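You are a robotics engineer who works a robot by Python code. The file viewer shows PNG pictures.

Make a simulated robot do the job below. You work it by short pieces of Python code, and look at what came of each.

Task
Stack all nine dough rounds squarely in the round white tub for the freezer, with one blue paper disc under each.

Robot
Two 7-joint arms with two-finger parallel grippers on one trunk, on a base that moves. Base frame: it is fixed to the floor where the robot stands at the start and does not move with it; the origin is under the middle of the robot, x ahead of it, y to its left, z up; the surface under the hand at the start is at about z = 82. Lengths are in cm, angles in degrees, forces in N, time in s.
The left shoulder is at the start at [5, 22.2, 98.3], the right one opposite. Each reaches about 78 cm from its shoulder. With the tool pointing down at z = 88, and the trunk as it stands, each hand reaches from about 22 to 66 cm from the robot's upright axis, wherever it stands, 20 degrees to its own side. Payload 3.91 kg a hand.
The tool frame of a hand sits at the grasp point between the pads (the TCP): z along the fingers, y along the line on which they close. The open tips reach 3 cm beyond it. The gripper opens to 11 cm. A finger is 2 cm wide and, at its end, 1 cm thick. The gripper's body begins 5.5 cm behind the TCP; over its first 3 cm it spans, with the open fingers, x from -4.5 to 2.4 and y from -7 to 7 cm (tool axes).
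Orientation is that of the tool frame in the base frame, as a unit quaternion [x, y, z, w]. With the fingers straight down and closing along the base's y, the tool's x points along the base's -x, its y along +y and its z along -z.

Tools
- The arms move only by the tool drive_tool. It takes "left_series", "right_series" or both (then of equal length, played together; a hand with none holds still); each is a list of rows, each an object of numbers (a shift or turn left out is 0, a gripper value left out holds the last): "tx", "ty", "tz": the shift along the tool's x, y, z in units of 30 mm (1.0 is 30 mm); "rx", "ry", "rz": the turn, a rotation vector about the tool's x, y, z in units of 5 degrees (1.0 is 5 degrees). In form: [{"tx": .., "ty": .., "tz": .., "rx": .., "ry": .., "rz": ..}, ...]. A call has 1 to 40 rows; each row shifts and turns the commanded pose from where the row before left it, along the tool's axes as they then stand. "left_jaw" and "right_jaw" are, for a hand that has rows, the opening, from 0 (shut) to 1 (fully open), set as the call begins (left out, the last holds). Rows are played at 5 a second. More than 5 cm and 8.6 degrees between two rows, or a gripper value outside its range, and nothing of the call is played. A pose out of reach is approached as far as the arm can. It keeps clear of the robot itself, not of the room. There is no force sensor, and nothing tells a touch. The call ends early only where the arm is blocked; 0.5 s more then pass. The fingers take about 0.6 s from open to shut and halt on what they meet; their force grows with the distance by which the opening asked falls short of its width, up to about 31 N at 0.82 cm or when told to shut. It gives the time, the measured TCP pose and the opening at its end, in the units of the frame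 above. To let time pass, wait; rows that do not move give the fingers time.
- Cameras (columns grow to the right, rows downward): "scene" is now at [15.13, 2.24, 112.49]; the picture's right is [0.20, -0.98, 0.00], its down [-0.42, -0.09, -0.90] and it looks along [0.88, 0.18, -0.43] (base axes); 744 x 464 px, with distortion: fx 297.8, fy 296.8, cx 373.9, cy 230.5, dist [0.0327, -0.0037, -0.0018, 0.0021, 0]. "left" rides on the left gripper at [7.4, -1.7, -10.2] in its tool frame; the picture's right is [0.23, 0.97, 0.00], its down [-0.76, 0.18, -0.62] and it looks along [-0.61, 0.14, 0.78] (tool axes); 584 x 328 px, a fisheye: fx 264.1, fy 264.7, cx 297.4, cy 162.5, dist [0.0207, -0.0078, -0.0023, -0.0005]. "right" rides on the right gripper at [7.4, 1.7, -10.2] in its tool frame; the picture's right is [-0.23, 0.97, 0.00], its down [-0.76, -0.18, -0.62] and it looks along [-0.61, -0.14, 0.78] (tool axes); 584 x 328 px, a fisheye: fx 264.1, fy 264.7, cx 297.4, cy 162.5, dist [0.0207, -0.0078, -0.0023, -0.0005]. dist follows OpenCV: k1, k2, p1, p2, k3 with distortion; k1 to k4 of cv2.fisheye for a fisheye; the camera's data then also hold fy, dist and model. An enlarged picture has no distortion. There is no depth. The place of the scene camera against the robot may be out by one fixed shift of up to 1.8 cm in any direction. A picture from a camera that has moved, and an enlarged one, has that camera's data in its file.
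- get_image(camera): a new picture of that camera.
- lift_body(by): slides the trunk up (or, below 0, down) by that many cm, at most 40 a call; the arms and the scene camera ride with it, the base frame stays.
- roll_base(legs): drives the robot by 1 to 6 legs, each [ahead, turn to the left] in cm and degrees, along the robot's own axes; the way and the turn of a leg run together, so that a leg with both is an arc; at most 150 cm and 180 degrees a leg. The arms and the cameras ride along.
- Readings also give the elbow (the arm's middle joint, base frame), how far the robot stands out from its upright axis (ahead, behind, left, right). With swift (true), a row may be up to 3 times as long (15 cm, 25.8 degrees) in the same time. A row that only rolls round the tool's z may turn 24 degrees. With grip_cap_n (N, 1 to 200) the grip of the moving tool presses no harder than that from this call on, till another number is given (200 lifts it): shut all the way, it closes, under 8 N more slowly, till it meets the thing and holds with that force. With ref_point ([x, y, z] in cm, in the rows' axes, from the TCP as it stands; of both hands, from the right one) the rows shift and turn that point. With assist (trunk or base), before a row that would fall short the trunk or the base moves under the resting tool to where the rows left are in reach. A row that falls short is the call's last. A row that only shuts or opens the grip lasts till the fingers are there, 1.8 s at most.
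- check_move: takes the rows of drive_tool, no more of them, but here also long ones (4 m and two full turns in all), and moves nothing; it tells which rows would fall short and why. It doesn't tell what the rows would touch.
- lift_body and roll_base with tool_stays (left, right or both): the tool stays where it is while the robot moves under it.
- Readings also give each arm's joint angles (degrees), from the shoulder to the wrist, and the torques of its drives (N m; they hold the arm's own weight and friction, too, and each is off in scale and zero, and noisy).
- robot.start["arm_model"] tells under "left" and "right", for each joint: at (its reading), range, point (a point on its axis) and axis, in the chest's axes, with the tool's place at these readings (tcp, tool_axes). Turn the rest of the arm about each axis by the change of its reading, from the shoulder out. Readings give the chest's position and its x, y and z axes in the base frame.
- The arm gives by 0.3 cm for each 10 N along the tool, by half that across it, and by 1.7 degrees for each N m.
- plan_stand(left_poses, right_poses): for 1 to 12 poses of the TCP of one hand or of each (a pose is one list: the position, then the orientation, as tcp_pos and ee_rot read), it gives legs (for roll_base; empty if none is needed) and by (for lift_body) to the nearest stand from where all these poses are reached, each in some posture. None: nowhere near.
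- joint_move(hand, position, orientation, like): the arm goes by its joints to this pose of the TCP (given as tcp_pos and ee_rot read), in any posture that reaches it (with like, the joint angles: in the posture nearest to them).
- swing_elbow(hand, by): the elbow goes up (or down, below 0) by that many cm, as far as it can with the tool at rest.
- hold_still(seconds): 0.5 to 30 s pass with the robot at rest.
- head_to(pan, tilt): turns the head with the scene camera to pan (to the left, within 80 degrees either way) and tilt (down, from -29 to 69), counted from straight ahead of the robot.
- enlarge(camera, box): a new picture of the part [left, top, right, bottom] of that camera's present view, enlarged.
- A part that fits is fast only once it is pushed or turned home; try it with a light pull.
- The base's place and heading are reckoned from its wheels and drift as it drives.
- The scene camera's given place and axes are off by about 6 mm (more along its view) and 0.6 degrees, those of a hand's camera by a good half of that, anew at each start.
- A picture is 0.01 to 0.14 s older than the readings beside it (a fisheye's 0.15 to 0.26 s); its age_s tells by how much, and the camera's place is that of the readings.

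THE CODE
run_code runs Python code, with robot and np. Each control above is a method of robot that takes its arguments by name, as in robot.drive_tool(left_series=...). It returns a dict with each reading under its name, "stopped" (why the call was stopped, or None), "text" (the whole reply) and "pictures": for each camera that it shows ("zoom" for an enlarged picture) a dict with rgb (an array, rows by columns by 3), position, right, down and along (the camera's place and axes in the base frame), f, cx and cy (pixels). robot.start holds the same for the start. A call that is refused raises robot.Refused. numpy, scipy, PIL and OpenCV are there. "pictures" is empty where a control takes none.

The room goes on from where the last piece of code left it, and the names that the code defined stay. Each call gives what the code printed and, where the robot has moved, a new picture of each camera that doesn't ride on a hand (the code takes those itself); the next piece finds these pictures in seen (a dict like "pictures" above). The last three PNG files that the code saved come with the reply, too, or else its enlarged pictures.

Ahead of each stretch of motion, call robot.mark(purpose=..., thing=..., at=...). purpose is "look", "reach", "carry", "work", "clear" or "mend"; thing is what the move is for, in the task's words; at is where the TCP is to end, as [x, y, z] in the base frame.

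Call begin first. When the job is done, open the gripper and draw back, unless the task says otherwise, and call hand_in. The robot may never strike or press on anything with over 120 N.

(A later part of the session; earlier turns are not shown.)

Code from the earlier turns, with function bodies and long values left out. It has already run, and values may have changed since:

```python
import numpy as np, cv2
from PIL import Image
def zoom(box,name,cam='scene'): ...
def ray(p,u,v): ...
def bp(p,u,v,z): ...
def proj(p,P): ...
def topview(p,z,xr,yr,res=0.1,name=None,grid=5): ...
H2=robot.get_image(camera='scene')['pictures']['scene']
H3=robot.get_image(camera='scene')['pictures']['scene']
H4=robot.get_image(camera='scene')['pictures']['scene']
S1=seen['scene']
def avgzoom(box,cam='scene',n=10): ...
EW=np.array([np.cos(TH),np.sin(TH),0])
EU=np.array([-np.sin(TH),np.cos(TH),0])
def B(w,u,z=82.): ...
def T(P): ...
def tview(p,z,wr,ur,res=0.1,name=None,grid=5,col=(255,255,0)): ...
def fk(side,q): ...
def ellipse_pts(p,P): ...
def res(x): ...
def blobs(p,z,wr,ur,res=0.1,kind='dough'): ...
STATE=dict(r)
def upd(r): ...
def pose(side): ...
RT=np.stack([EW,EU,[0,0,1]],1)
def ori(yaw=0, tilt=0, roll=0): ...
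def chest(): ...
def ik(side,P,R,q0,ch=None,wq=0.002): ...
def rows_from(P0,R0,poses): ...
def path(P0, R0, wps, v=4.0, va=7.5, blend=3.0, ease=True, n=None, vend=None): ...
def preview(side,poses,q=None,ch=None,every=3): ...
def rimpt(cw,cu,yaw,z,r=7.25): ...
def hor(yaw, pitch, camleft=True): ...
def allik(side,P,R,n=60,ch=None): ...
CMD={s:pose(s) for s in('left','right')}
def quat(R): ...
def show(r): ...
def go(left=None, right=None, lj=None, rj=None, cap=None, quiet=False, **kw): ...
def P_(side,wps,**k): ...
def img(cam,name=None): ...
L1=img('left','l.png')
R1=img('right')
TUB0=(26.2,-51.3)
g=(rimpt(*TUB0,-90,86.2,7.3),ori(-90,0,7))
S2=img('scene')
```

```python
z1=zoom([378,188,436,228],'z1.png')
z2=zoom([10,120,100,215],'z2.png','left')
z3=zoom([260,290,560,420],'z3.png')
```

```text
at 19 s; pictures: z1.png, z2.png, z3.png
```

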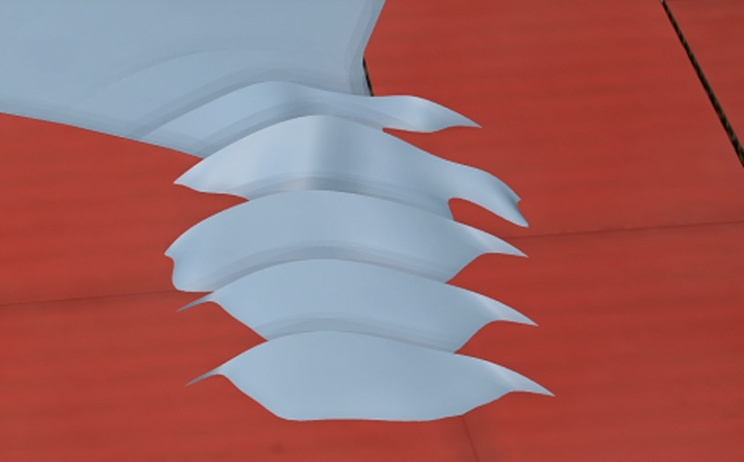

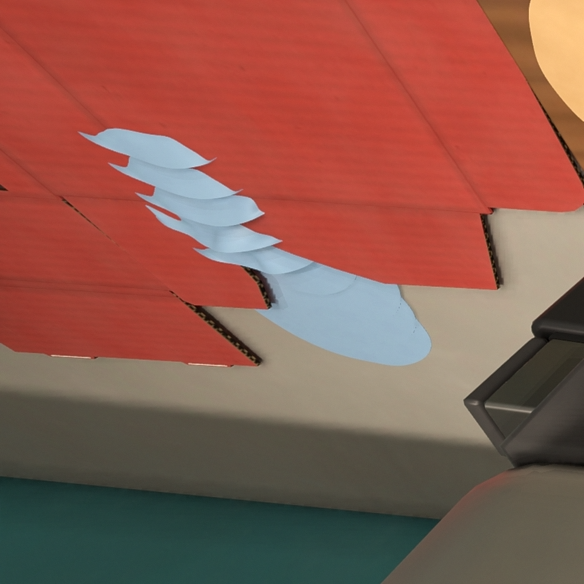

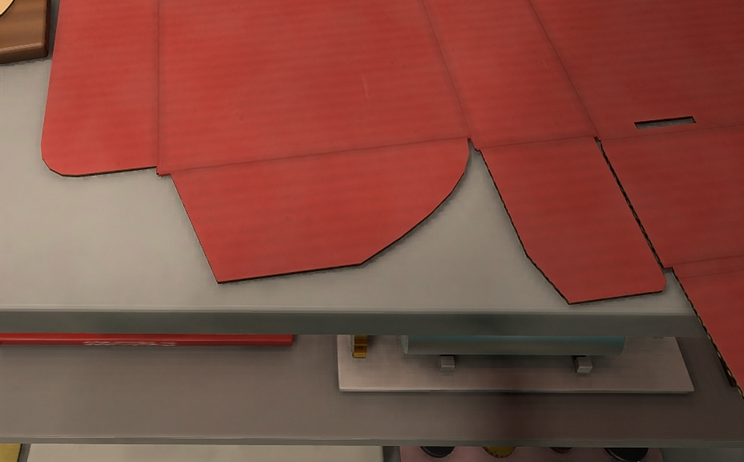

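```python
TUB1=(5.9,22.5); YT=-30
dst=(rimpt(*TUB1,YT,86.2,7.3),ori(YT,0,7))
robot.mark(purpose='carry',thing='round white tub',at=dst[0].tolist())
up=np.array([0,0,1.])
ps=P_('right',[(g[0]+5*up,g[1]),(dst[0]+5*up,dst[1]),(dst[0]+2.5*up,dst[1])],v=3.5,blend=3)
print(len(ps),robot.check_move(right_series=rows_from(*CMD['right'],ps))['text'])
r=go(right=ps)
R4=img('right','r1.png'); L4=img('left','l1.png')
print(STATE['right_joint torques'])
```

```text
24 every row is in reach
left wuz [ 12.02  44.03 102.92] off [ 0.02  0.03 -0.08] rot [ 0.  -0.1  0. ] w 11.01 q [121.0, 71.0, -104.0, 85.0, 98.0, -106.0, 14.0] elb [-15.  48. 114.]
right wuz [ 2.06 16.14 88.51] off [-0.19 -0.04 -0.19] rot [ 0.2 -0.   0.1] w 0.23 q [102.0, -15.0, -102.0, 85.0, -81.0, 71.0, -51.0] elb [  2. -14. 114.]
t 24.2 stopped None
[7.38, 3.22, 6.89, -1.79, -0.08, -0.36, -0.03]
at 24 s; pictures: scene, r1.png, l1.png
```

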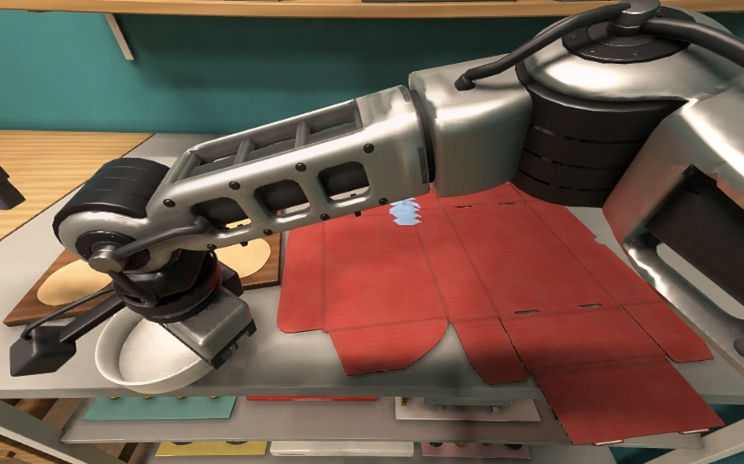

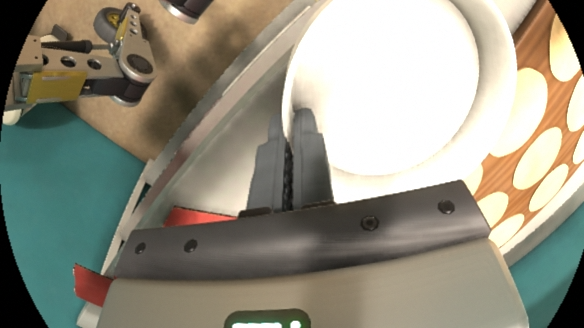

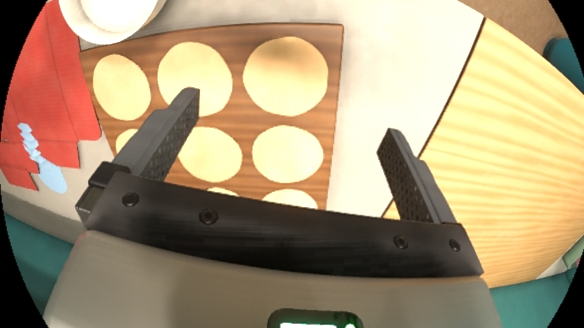

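```python
a=tview(R4,87.8,(-6,20),(10,36),0.05,None,2,col=(255,0,0))
b=tview(L4,83.3,(-6,20),(10,36),0.05,None,2,col=(255,0,0))
c=tview(seen['scene'],87.8,(-6,20),(10,36),0.05,None,2,col=(255,0,0))
d=tview(seen['scene'],82,(-6,20),(10,36),0.05,None,2,col=(255,0,0))
Image.fromarray(np.vstack([np.hstack([a,b]),np.hstack([c,d])])).save('t1.png')
```

```text
at 24 s; pictures: t1.png
```

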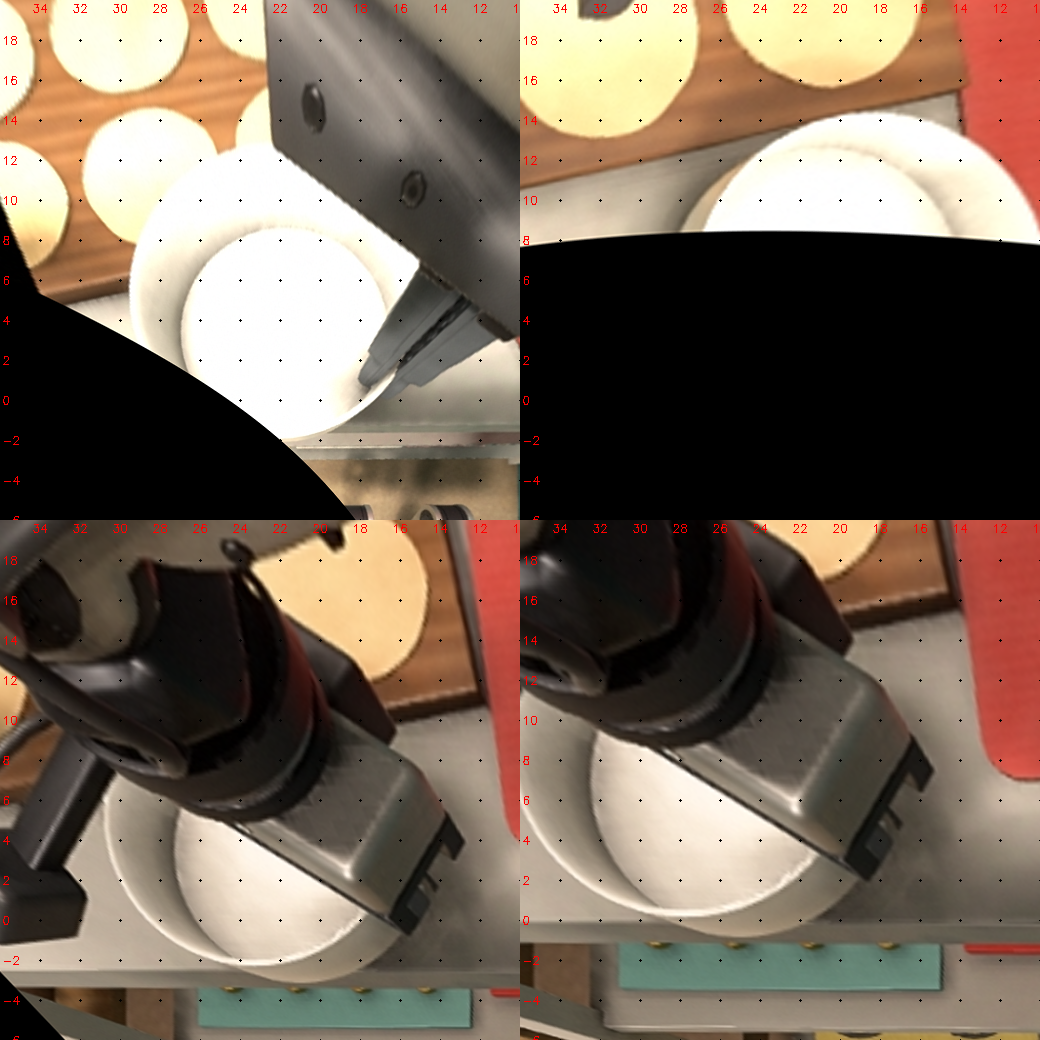

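```python
d2=(dst[0]+0.3*EW+0.05*up,dst[1])
r=go(right=P_('right',[d2],v=1.2))
print(STATE['right_joint torques'])
R5=img('right')
robot.mark(purpose='clear',thing='round white tub',at=(d2[0]+6*up).tolist())
r=go(right=[d2],rj=2.5,quiet=True)
pre=(B(22,-7.5,95),ori(0,10))
robot.mark(purpose='reach',thing='blue paper disc',at=B(31.5,-7.5,85.3).tolist())
ps=P_('right',[(d2[0]+7*up-0.5*EU,d2[1]),pre],v=3.5)
r=go(right=ps)
R6=img('right','r1.png')
def tri(obs):
    A=np.zeros((3,3)); b=np.zeros(3)
    for p,u,v in obs:
        d=ray(p,u,v); M=np.eye(3)-np.outer(d,d); A+=M; b+=M@np.array(p['position'])
    X=np.linalg.solve(A,b); return X,[ (proj(p,X)[0]-[u,v]).round(1).tolist() for p,u,v in obs]
print('upper shelf corner',T(tri([(H2,87,228),(H3,121,244),(H4,155,240),(S1,62,438)])[0]))
print('lower shelf corner',T(tri([(H2,173,272),(H3,191,280),(H4,215,276)])[0]))
Image.fromarray(cv2.resize(R4['rgb'][:170,:260],None,fx=3,fy=3,interpolation=cv2.INTER_CUBIC)).save('z1.png')
Image.fromarray(cv2.resize(H4['rgb'][300:464,250:510],None,fx=3,fy=3,interpolation=cv2.INTER_CUBIC)).save('z2.png')
```

```text
left wuz [ 12.01  44.04 102.92] off [ 0.01  0.04 -0.08] rot [ 0.  -0.1  0. ] w 11.01 q [121.0, 71.0, -104.0, 85.0, 98.0, -106.0, 14.0] elb [-15.  48. 114.]
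right wuz [ 2.27 16.35 85.93] off [-0.28  0.17 -0.32] rot [ 0.2 -0.   0.1] w 0.23 q [99.0, -16.0, -105.0, 84.0, -83.0, 69.0, -51.0] elb [  3. -14. 112.]
t 25.5 stopped None
[7.02, 2.84, 6.61, -1.77, -0.1, -0.4, -0.05]
left wuz [ 12.01  44.03 102.93] off [ 0.01  0.03 -0.07] rot [ 0.  -0.1  0. ] w 11.01 q [121.0, 71.0, -104.0, 85.0, 98.0, -106.0, 13.0] elb [-15.  48. 114.]
right wuz [21.91 -7.51 94.79] off [-0.09 -0.01 -0.21] rot [-0.   0.1  0.2] w 2.55 q [105.0, 20.0, -102.0, 82.0, -84.0, 80.0, -118.0] elb [  3. -32. 116.]
t 29.0 stopped None
upper shelf corner [ 4.79174901 61.38161016 46.97538842]
lower shelf corner [ 6.18114343 61.67139554 14.6925636 ]
at 29 s; pictures: scene, r1.png, z1.png, z2.png
```

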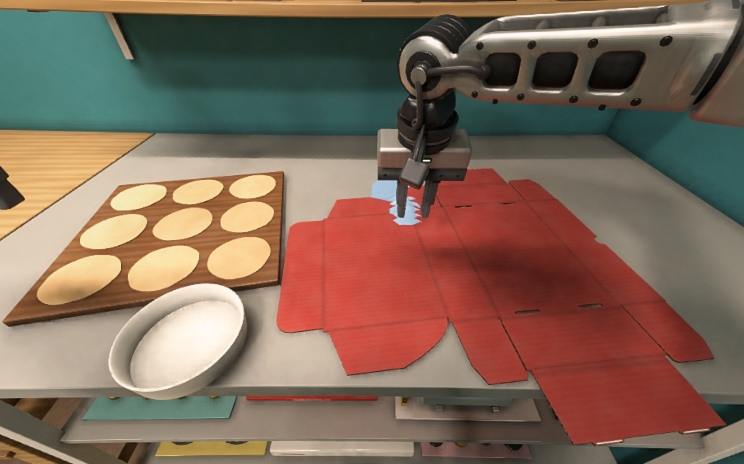

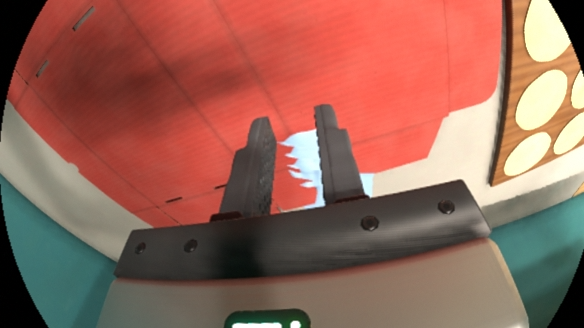

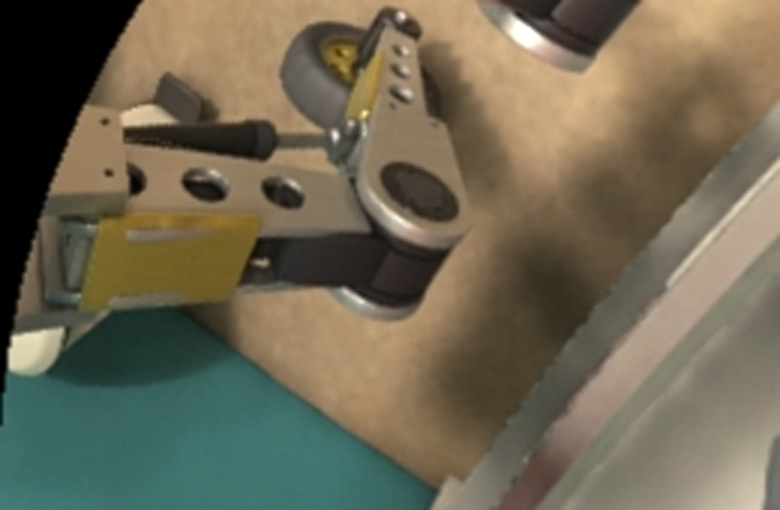

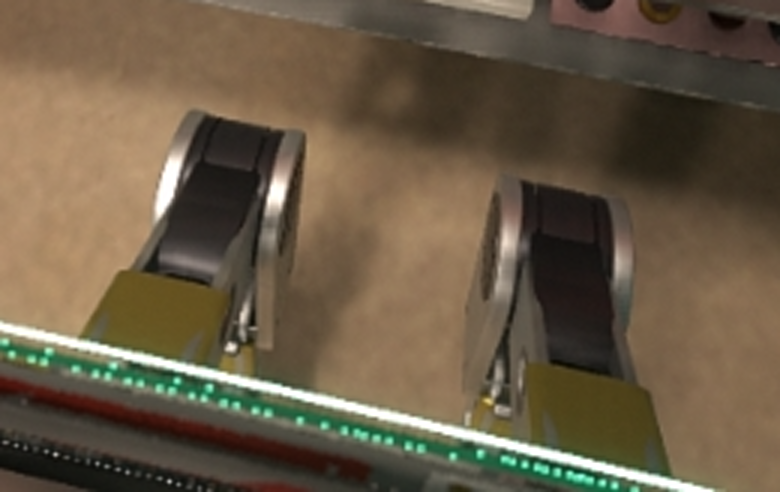

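```python
X,e=tri([(R4,156,74),(H4,419,359)]); print('knee',T(X),e)
X,e=tri([(R4,86,72),(H4,426,421)]); print('thigh plate',T(X),e)
print(T(chest()[0]))
S3=seen['scene']
R6z=avgzoom([262,110,372,215],'right',2)
a=tview(R6z,82.4,(26,46),(-17,3),0.04,None,2,col=(255,255,0))
b=tview(S2,82.4,(26,46),(-17,3),0.04,None,2,col=(255,255,0))
Image.fromarray(np.hstack([a,b])).save('t1.png')
```

```text
knee [-10.65350504  -9.25175604  40.77120006] [[-0.3, -0.9], [0.6, -0.8]]
thigh plate [-21.37266299  -9.67727186  56.10582597] [[-1.0, -2.4], [1.8, -2.6]]
[-30.10312843  -1.37750538 108.26      ]
at 29 s; pictures: t1.png
```

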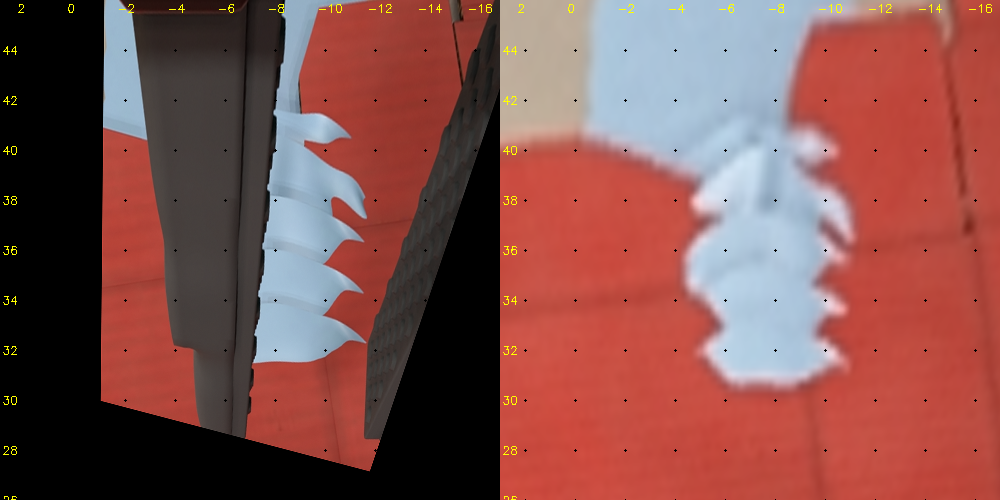

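```python
robot.mark(purpose='reach',thing='blue paper disc',at=B(31.5,-7.5,85.3).tolist())
r=upd(robot.roll_base(legs=[[0,50],[12.6,0],[0,-50.2]]))
print(r['text'])
r=upd(robot.head_to(pan=0,tilt=50))
for s in CMD: CMD[s]=pose(s)
print(T(chest()[0])); show(r)
```

```text
time_s: 35.8
left_tcp_pos: [-6.1, 66.57, 102.94]
left_ee_rot: [-0.523, 0.852, 0.0, 0.0]
left_width: 11.01
left_joint angles: [121.2, 71.3, -104.3, 85.0, 98.5, -106.1, 13.5]
left_joint torques: [8.86, -5.01, 5.11, -0.59, -0.08, -0.07, 0.05]
left_elbow: [-22.51, 44.43, 113.82]
right_tcp_pos: [44.23, 52.04, 94.91]
right_ee_rot: [-0.521, 0.849, 0.046, 0.073]
right_width: 2.55
right_joint angles: [105.2, 19.5, -102.1, 82.1, -83.6, 80.5, -118.1]
right_joint torques: [9.34, 1.72, 6.52, -2.28, -0.04, -0.18, -0.05]
right_elbow: [57.08, 24.1, 115.48]
trunk travel left (down, up): [-32.5, 15.8]
robot x, y, heading: [15.37, 8.36, 63.2]
stands out: [55.4, 29.3, 55.6, 37.0]
chest position: [15.34, 8.49, 108.35]
chest axes: [[0.4491, 0.8935, 0.0], [-0.8935, 0.4491, 0.0], [0.0, 0.0, 1.0]]
head pan, tilt: [-0.1, 40.0]
stopped in leg 2: the robot was blocked (the scanner: something stands in the base's way); the commanded pose is now the measured one
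[-25.06452758   4.89515765 108.35      ]
left wuz [-33.16  66.27 102.94] off [0. 0. 0.] rot [0. 0. 0.] w 11.01 q [121.0, 71.0, -104.0, 85.0, 98.0, -106.0, 14.0] elb [-54.  48. 114.]
right wuz [12.72 41.   94.91] off [0. 0. 0.] rot [0. 0. 0.] w 2.55 q [105.0, 20.0, -102.0, 82.0, -84.0, 80.0, -118.0] elb [ 19.  11. 115.]
t 36.9 stopped None
at 37 s; pictures: scene
```

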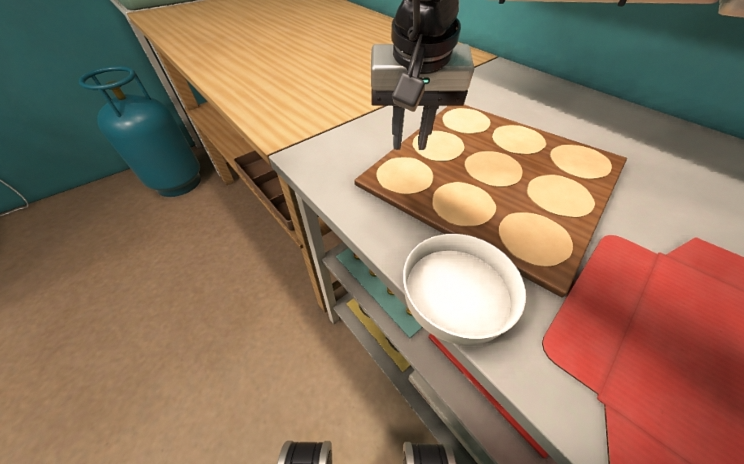

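```python
r=upd(robot.roll_base(legs=[[0,-50.4]]))
print(r['stopped'],r['robot x, y, heading'],r['stands out'])
for s in CMD: CMD[s]=pose(s)
print(T(chest()[0])); show(r)
R7=img('right','r1.png'); L7=img('left','l1.png')
```

```text
None [15.38, 8.71, 12.2] [55.3, 29.3, 55.6, 37.0]
[-25.05477416   4.89295067 108.35      ]
left wuz [ 17.51  49.82 103.03] off [0. 0. 0.] rot [0. 0. 0.] w 11.01 q [121.0, 71.0, -104.0, 85.0, 98.0, -106.0, 14.0] elb [-10.  55. 114.]
right wuz [26.79 -1.75 94.86] off [0. 0. 0.] rot [0. 0. 0.] w 2.55 q [105.0, 20.0, -102.0, 82.0, -84.0, 80.0, -118.0] elb [  7. -26. 115.]
t 39.8 stopped None
at 40 s; pictures: scene, r1.png, l1.png
```

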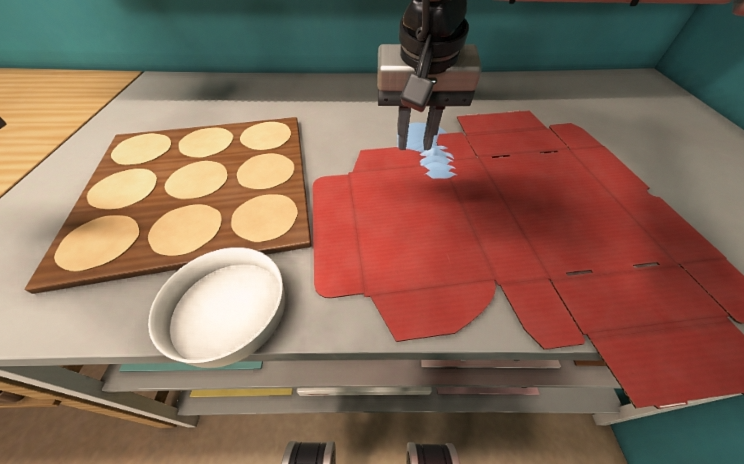

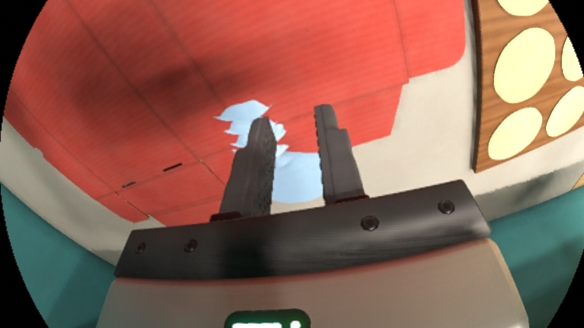

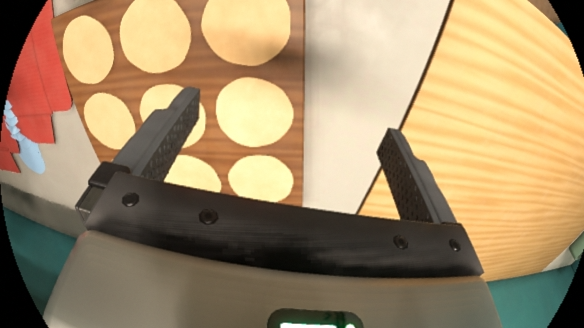

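```python
S4=seen['scene']
R7z=avgzoom([200,85,340,215],'right',2); Image.fromarray(R7z['rgb'].astype(np.uint8)).save('z1.png')
S4z=avgzoom([395,115,485,190],'scene',2); Image.fromarray(S4z['rgb'].astype(np.uint8)).save('z2.png')
a=tview(R7z,82.4,(26,46),(-17,3),0.04,None,2,col=(255,255,0))
b=tview(S4z,82.4,(26,46),(-17,3),0.04,None,2,col=(255,255,0))
Image.fromarray(np.hstack([a,b])).save('t1.png')
```

```text
at 40 s; pictures: z1.png, z2.png, t1.png
```

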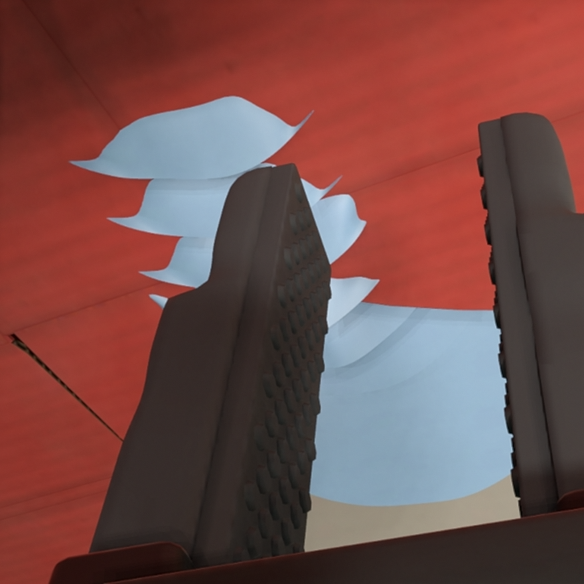

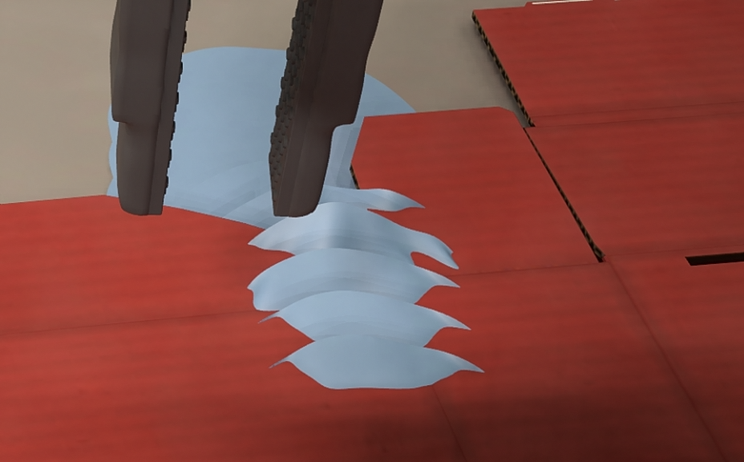

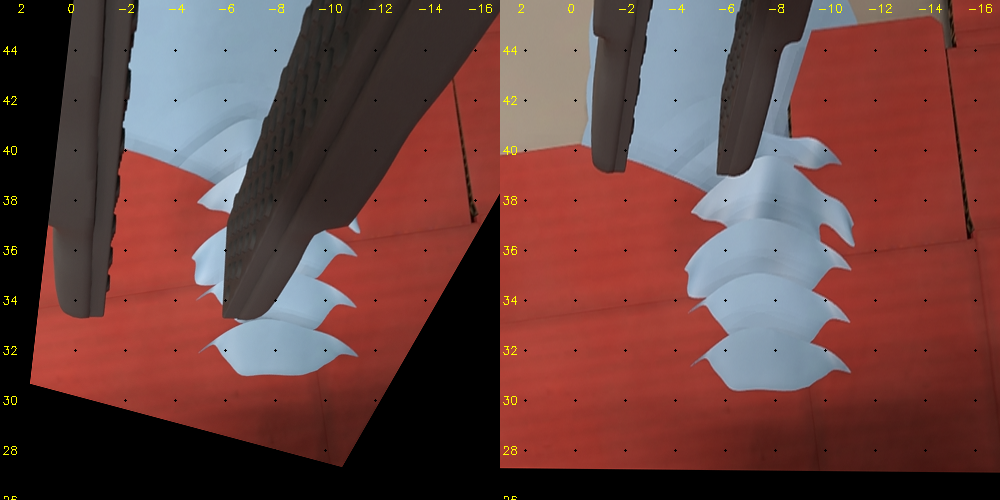

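```python
P,R=pose('right'); hw=STATE['right_width']/2
for nm,pt in (('-y,+x',(1,-hw,3)),('-y,-x',(-1,-hw,3)),('+y,+x',(1,hw,3)),('-y,+x outer',(1,-hw-1,3))):
    X=P+R@np.array(pt); print(nm,proj(R7z,X).round(1),proj(S4z,X).round(1))
print(R7z['f'],S4z['f'])
X,e=tri([(R7z,69,162),(S4z,484,372)]); print('right horn',T(X),e)
X,e=tri([(R7z,313,110),(S4z,271,367)]); print('left horn',T(X),e)
X,e=tri([(R7z,12,336),(S4z,602,261)]); print('cut end',T(X),e)
X,e=tri([(R7z,295,165),(S4z,274,216)]); print('finger',R.T@(X-P),e)
X,e=tri([(R7z,480,123),(S4z,163,214)]); print('finger',R.T@(X-P),e)
```

```text
-y,+x [[307.2 151.9]] [[275.6 201. ]]
-y,-x [[344.7 266.4]] [[269.2 142.5]]
+y,+x [[485.  114.1]] [[170.6 200.8]]
-y,+x outer [[239.8 166.2]] [[316.8 201.2]]
1035.6 1838.9
right horn [ 32.25515804 -11.57587913  81.55661776] [[5.0, -4.1], [5.2, -2.9]]
left horn [32.48932232 -5.02933488 81.5120219 ] [[4.0, -1.3], [3.7, -0.4]]
cut end [ 37.90456842 -16.47097352  81.49422541] [[2.5, -3.7], [3.3, -3.2]]
finger [ 0.28422718 -1.62219232  4.16020485] [[9.6, -3.7], [6.5, -1.4]]
finger [0.27298696 1.22487034 4.18295074] [[5.9, -0.1], [3.7, 0.7]]
at 40 s; pictures: none, as the robot has not moved
```

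```python
robot.mark(purpose='reach',thing='blue paper disc',at=B(32.1,-8.15,85.3).tolist())
r=go(right=P_('right',[(B(31.9,-8.15,89),ori(0,0)),(B(32.1,-8.15,86.3),ori(0,0))],v=3),rj=3.2)
print(STATE['right_joint torques'])
def rz(name='z1.png',box=(215,60,385,190),cam='right'):
    z=robot.enlarge(camera=cam,box=list(box))['pictures']['zoom']; Image.fromarray(z['rgb']).save(name); return z
def sz(P,name='z2.png',half=32,p=None):
    p=p or img('scene'); u,v=proj(p,P)[0]
    z=robot.enlarge(camera='scene',box=[int(u-half*1.6),int(v-half),int(u+half*1.6),int(v+half)])['pictures']['zoom']
    if name: Image.fromarray(z['rgb']).save(name)
    return z
z1=rz(); z2=sz(B(34,-8,83))
```

```text
left wuz [ 17.52  49.83 103.02] off [ 0.01  0.02 -0.01] rot [0. 0. 0.] w 11.01 q [121.0, 71.0, -104.0, 85.0, 98.0, -106.0, 14.0] elb [-10.  55. 113.]
right wuz [32.2  -8.01 86.46] off [0.1  0.14 0.16] rot [-0.3 -0.2 -0.1] w 3.22 q [93.0, 17.0, -103.0, 57.0, -80.0, 81.0, -141.0] elb [  9. -24. 109.]
t 42.1 stopped None
[10.43, 1.39, 5.35, -1.66, 0.04, -0.05, -0.1]
at 42 s; pictures: scene, z1.png, z2.png
```

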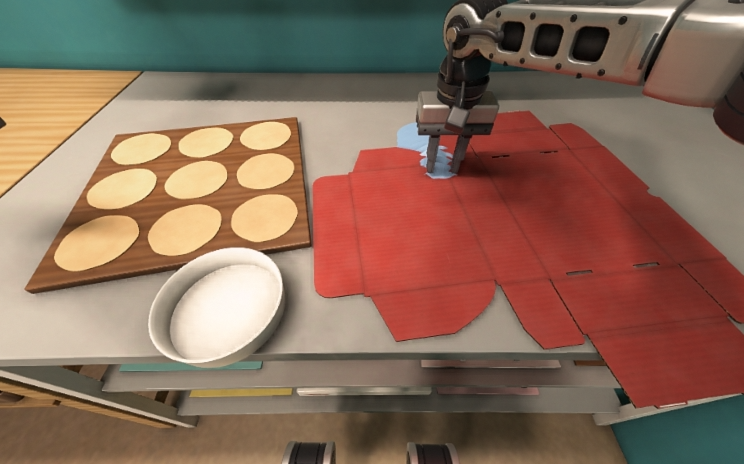

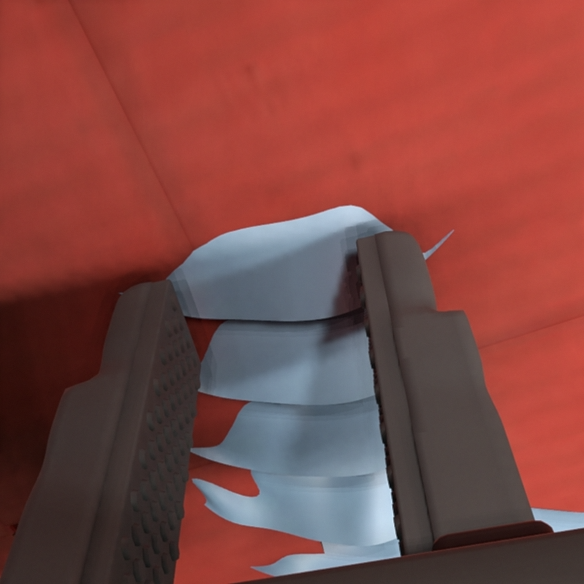

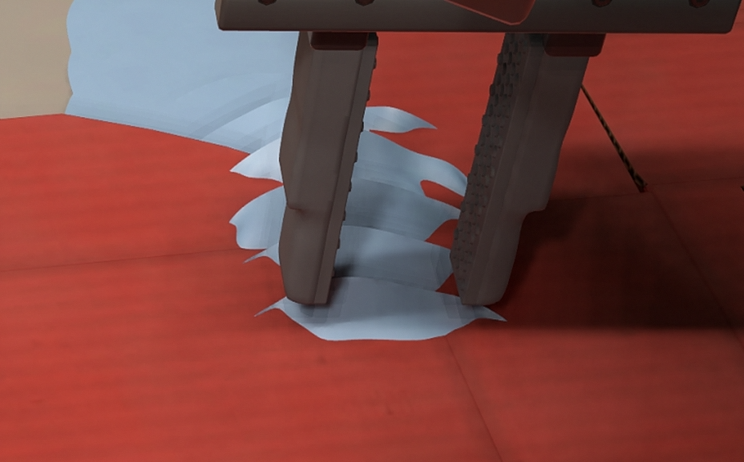

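```python
def jac(side,q):
    p0,R0,_=fk(side,q); J=np.zeros((3,7))
    for i in range(7):
        d=np.array(q,float); d[i]+=0.1; J[:,i]=(fk(side,d)[0]-p0)/np.radians(0.1)/100
    return J
def tq(side): return np.array(STATE[side+'_joint torques'],float)
def fz(side,t0):
    J=jac(side,STATE[side+'_joint angles']); F=np.linalg.lstsq(J.T,-(tq(side)-t0),rcond=None)[0]
    return (RT.T@chest()[1]@F).round(1)
t0=tq('right')
for z in (85.55,85.25,84.95):
    r=go(right=P_('right',[(B(32.0,-8.25,z),ori(0,0))],v=1.0),quiet=True)
    print(z,T(pose('right')[0]).round(2),tq('right'),fz('right',t0))
    if T(pose('right')[0])[2]-z>0.33: break
z1=rz(); z2=sz(B(34,-8,83))
```

```text
85.55 [32.1  -8.09 85.68] [ 9.35  1.87  4.49 -1.27  0.08 -0.03  0.01] [1.2 0.9 1.7]
85.25 [32.15 -8.15 85.63] [ 8.11  1.41  3.49 -1.48  0.05 -0.05 -0.05] [0.1 0.5 4.9]
at 43 s; pictures: scene, z1.png, z2.png
```

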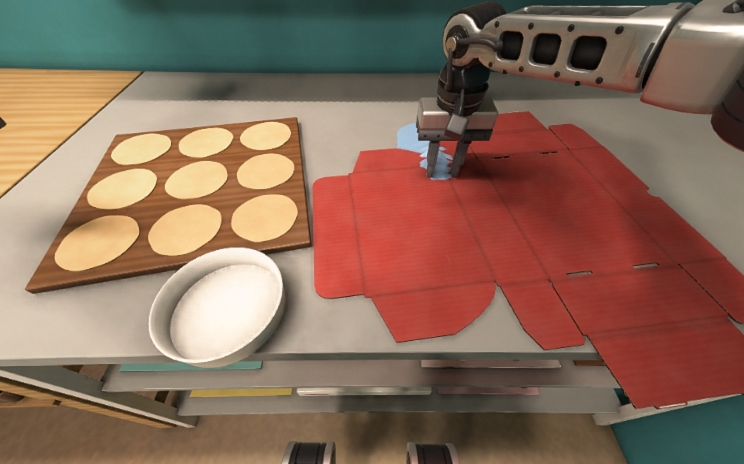

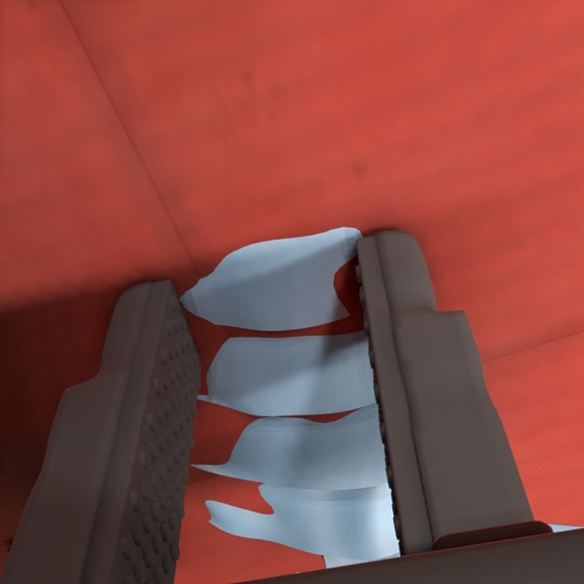

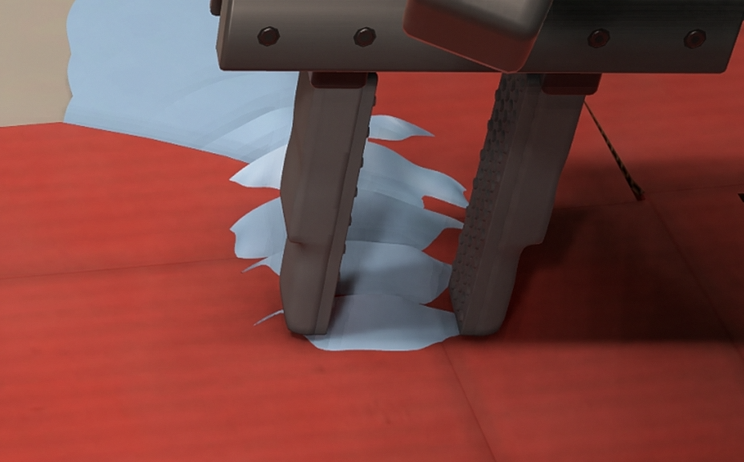

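```python
r=go(right=[CMD['right']],rj=1.5)
print(fz('right',t0))
z1=rz(); z2=sz(B(34,-8,83))
```

```text
left wuz [ 17.47  49.83 103.05] off [-0.04  0.01  0.02] rot [0. 0. 0.] w 11.01 q [121.0, 71.0, -104.0, 85.0, 98.0, -106.0, 14.0] elb [-10.  55. 113.]
right wuz [32.08 -8.12 85.53] off [0.08 0.13 0.28] rot [0. 0. 0.] w 1.37 q [92.0, 17.0, -104.0, 58.0, -81.0, 80.0, -141.0] elb [  9. -25. 109.]
t 44.0 stopped None
[ 0.2 -0.3  3.8]
at 45 s; pictures: scene, z1.png, z2.png
```

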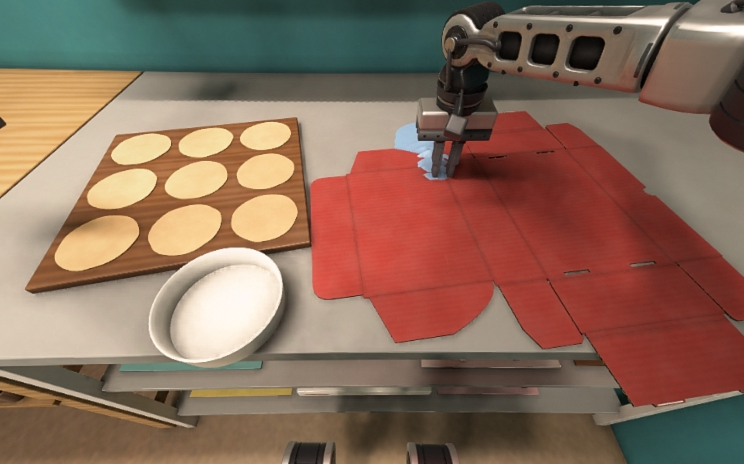

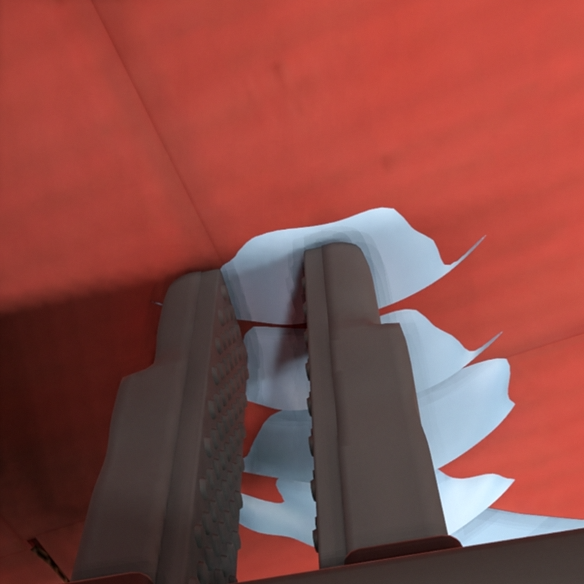

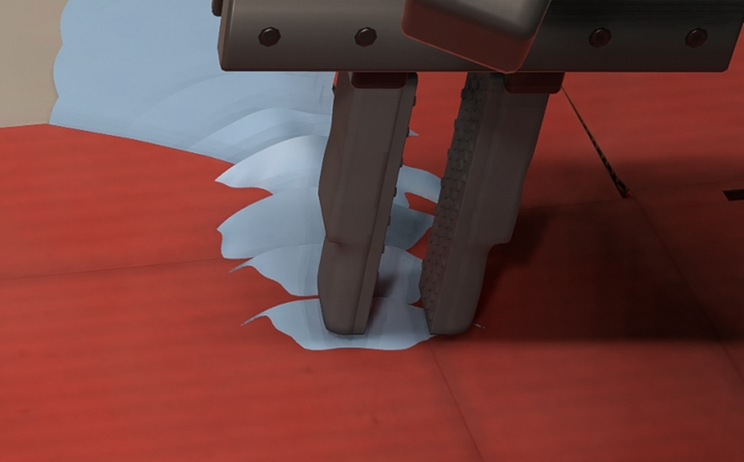

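```python
Sa=sz(B(36,-8,83),None,half=40)
robot.mark(purpose='work',thing='blue paper disc',at=B(33.5,-7.7,85.3).tolist())
r=go(right=P_('right',[(B(33.5,-7.75,85.3),ori(0,0))],v=0.6))
print(fz('right',t0))
z1=rz(); Sb=sz(B(36,-8,83),None,half=40)
a=tview(Sa,82.4,(26,52),(-19,3),0.04,None,2); b=tview(Sb,82.4,(26,52),(-19,3),0.04,None,2)
Image.fromarray(np.hstack([a,b])).save('t1.png')
```

```text
left wuz [ 17.48  49.83 103.05] off [-0.03  0.02  0.02] rot [0. 0. 0.] w 11.01 q [121.0, 71.0, -104.0, 85.0, 98.0, -106.0, 14.0] elb [-10.  55. 113.]
right wuz [33.51 -7.67 85.58] off [0.01 0.08 0.28] rot [ 0.  -0.1  0. ] w 1.44 q [92.0, 13.0, -103.0, 50.0, -81.0, 81.0, -145.0] elb [  9. -22. 109.]
t 46.5 stopped None
[-1.3 -0.6  3.8]
at 47 s; pictures: scene, z1.png, t1.png
```

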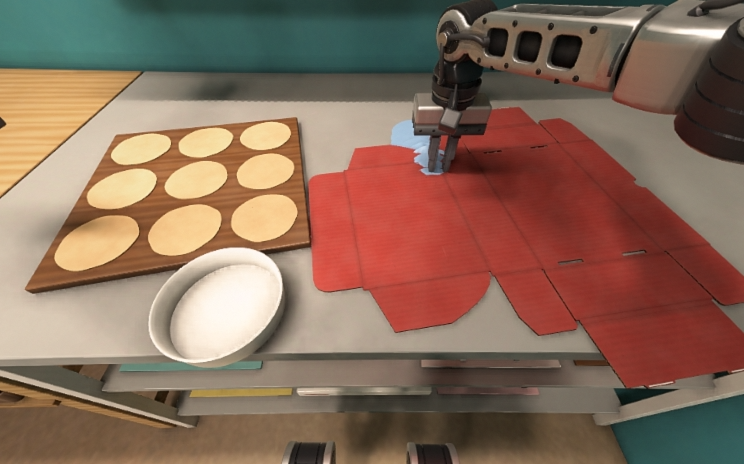

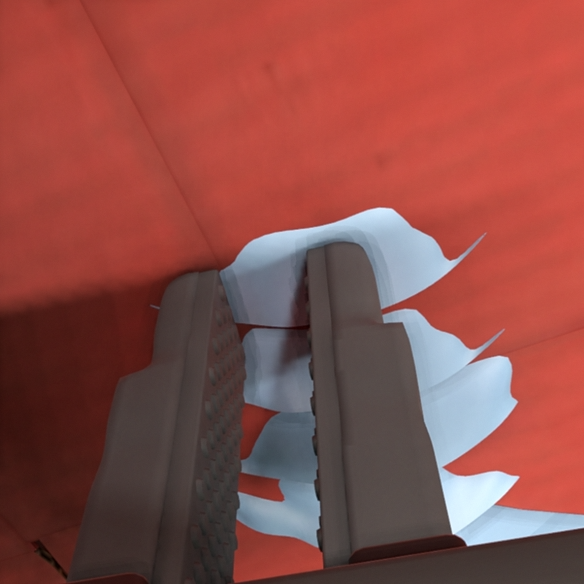

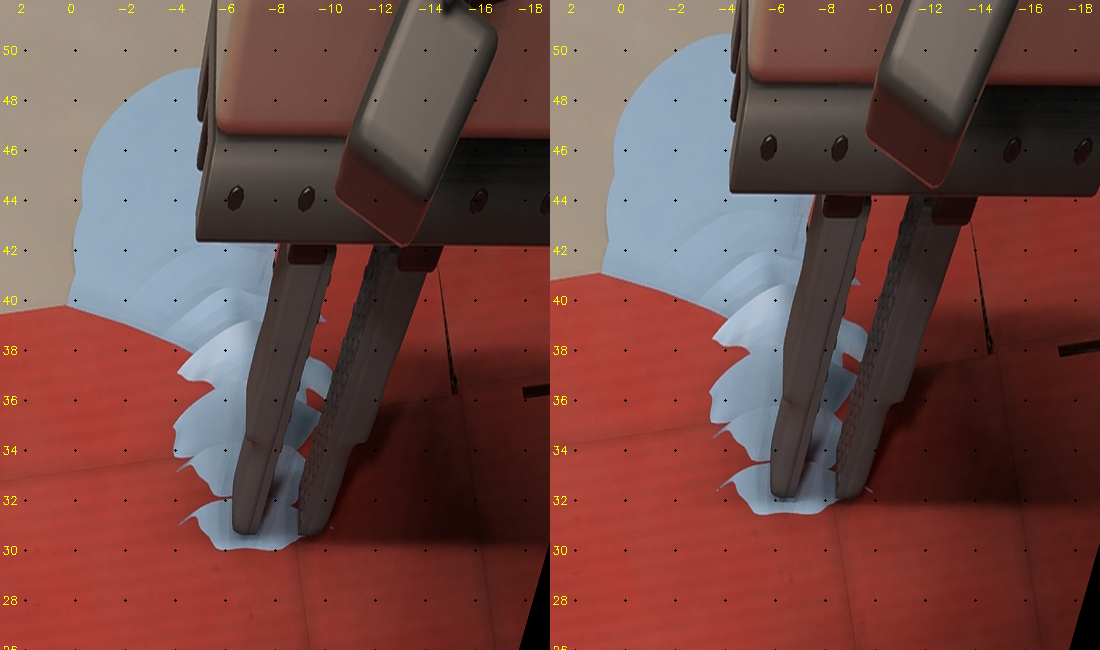

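```python
robot.mark(purpose='reach',thing='red box blank',at=B(15,3,85.4).tolist())
ps=P_('left',[(B(15,6,92),ori(0)),(B(15,3,86.3),ori(0))],v=4,blend=4)
print(robot.check_move(left_series=rows_from(*CMD['left'],ps))['text'])
r=go(left=ps,lj=10)
tl0=tq('left')
r=go(left=P_('left',[(B(15,3,84.85),ori(0))],v=1.0))
print(fz('left',tl0),fz('right',t0))
z1=rz(); L8=img('left','l1.png')
```

```text
every row is in reach
left wuz [15.25  2.94 86.3 ] off [ 0.25 -0.06  0.  ] rot [ 0.  -0.1  0.1] w 9.98 q [100.0, 10.0, -107.0, 94.0, 99.0, -74.0, 82.0] elb [  9.  30. 113.]
right wuz [33.51 -7.67 85.58] off [0.01 0.08 0.28] rot [ 0.  -0.2 -0.1] w 1.44 q [92.0, 13.0, -103.0, 50.0, -81.0, 81.0, -145.0] elb [  9. -23. 109.]
t 51.2 stopped None
left wuz [15.04  3.04 85.37] off [0.04 0.04 0.52] rot [ 0.  -0.2  0.2] w 9.98 q [99.0, 10.0, -108.0, 95.0, 98.0, -74.0, 82.0] elb [  9.  30. 113.]
right wuz [33.5  -7.67 85.57] off [-0.    0.08  0.27] rot [ 0.3 -0.2  0.1] w 1.43 q [92.0, 13.0, -103.0, 50.0, -81.0, 81.0, -145.0] elb [  9. -22. 108.]
t 52.0 stopped None
[-1.1  1.2 10. ] [-0.6 -0.7  2.7]
at 52 s; pictures: scene, z1.png, l1.png
```

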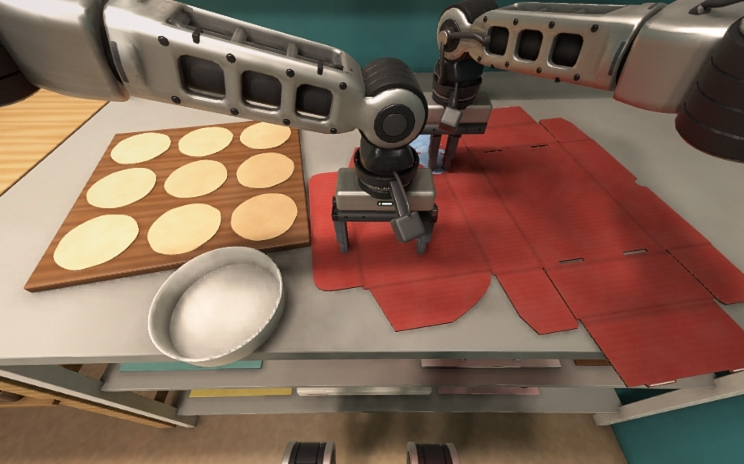

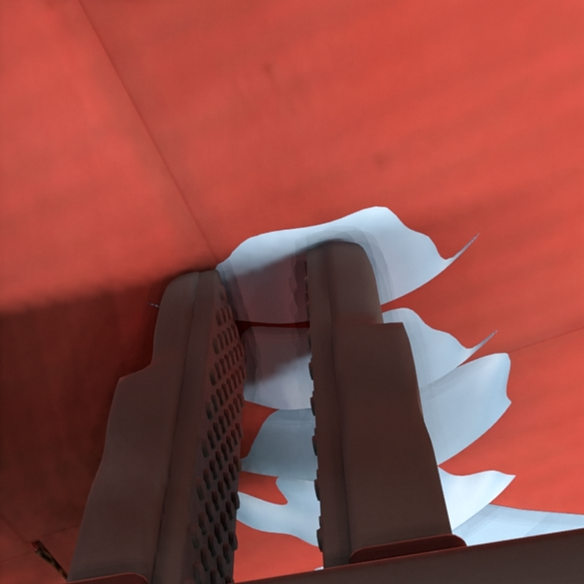

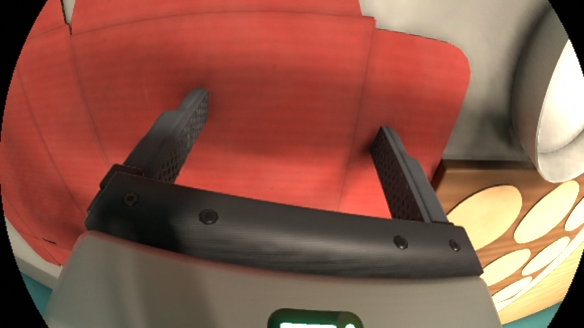

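```python
robot.mark(purpose='work',thing='red box blank',at=B(13.8,3,85.4).tolist())
r=go(left=P_('left',[(B(13.7,2.9,84.85),ori(0))],v=0.6))
print(fz('left',tl0),fz('right',t0))
z1=rz('z1.png',box=(200,50,400,220))
```

```text
left wuz [14.06  2.86 85.33] off [ 0.36 -0.04  0.48] rot [ 0.1 -0.6  0.1] w 9.97 q [100.0, 10.0, -108.0, 97.0, 97.0, -73.0, 85.0] elb [ 10.  30. 112.]
right wuz [33.49 -7.6  85.58] off [-0.01  0.15  0.28] rot [ 0.   0.  -0.1] w 1.42 q [92.0, 13.0, -103.0, 50.0, -80.0, 81.0, -145.0] elb [  9. -22. 108.]
t 53.1 stopped None
[ 4.5 -1.6  7.8] [-2.3  0.7  3.8]
at 53 s; pictures: scene, z1.png
```

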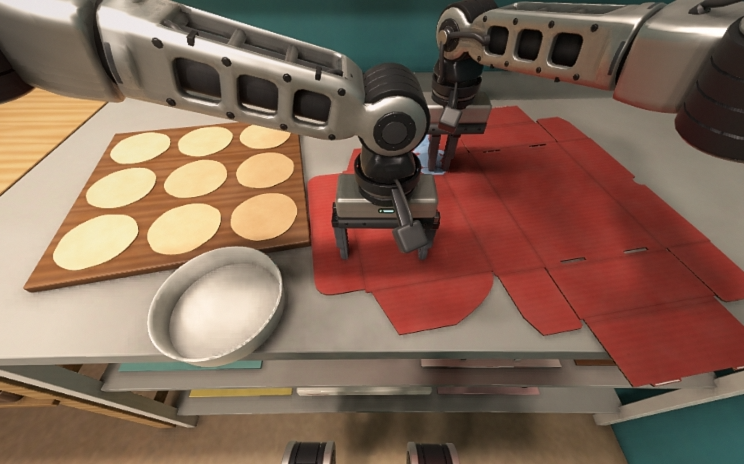

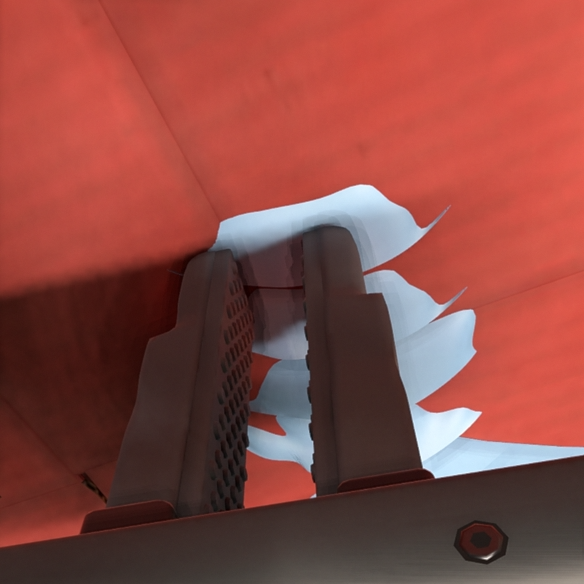

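```python
Sc=img('scene')
tview(Sc,82.3,(-12,60),(-50,30),0.1,'t1.png',5)
for wv in (-9.5,-6.5):
  for cl in (True,False):
    G=(B(wv,-25,82.2),hor(15,0,cl))
    print(wv,'camleft',cl)
    for q,el in allik('right',*G,25): 
        if q[1]>15: print('  ',q.round(0),el.round(0))
```

```text
-9.5 camleft True
   [-17.  87. -89. 127.  68.  92.  47.] [-22. -47. 105.]
   [109.  95. 147. 127.  66.  88.  49.] [-24. -47. 105.]
   [-66.  85. -38. 127.  66.  89.  49.] [-23. -47. 105.]
   [ -66.   85.  -38.  127. -114.  -89. -131.] [-23. -47. 105.]
   [151.  93. 103. 127.  68.  91.  48.] [-22. -47. 105.]
   [  22.   86. -130.  127.   69.   94.   46.] [-20. -47. 104.]
   [ 170.   93.   84.  127. -112.  -92. -133.] [-21. -47. 105.]
   [ 128.   94.  127.  127. -113.  -90. -132.] [-23. -47. 105.]
   [ -21.   87.  -86.  127. -112.  -92. -133.] [-22. -47. 105.]
   [  28.   86. -136.  127. -111.  -95. -134.] [-20. -47. 104.]
-9.5 camleft False
   [ 109.   95.  147.  127.   66.   88. -131.] [-24. -47. 105.]
   [ -54.   86.  -51.  127. -113.  -90.   48.] [-23. -47. 105.]
   [ 170.   93.   84.  127. -112.  -92.   47.] [-21. -47. 105.]
   [  34.   85. -142.  127. -110.  -95.   46.] [-20. -47. 104.]
-6.5 camleft True
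   [ -4.  88. -96. 128.  72.  88.  49.] [-21. -47. 105.]
   [-64.  87. -35. 128.  71.  85.  50.] [-22. -47. 105.]
   [114.  93. 147. 128.  71.  85.  50.] [-22. -47. 105.]
   [  46.   87. -147.  128. -107.  -90. -132.] [-20. -47. 105.]
   [  44.   87. -145.  128.   73.   90.   48.] [-20. -47. 105.]
   [ 142.   92.  119.  128. -109.  -86. -131.] [-22. -47. 105.]
   [ -26.   88.  -74.  128. -108.  -87. -131.] [-21. -47. 105.]
   [ -66.   87.  -33.  128. -109.  -85. -130.] [-22. -47. 105.]
-6.5 camleft False
   [ -25.   88.  -75.  128. -108.  -87.   49.] [-21. -47. 105.]
   [ 123.   93.  138.  128.   71.   85. -131.] [-22. -47. 105.]
   [  13.   88. -114.  128. -108.  -88.   49.] [-21. -47. 105.]
   [ -66.   87.  -33.  128. -109.  -85.   50.] [-22. -47. 105.]
   [ 114.   93.  147.  128. -109.  -85.   50.] [-22. -47. 105.]
at 53 s; pictures: t1.png
```

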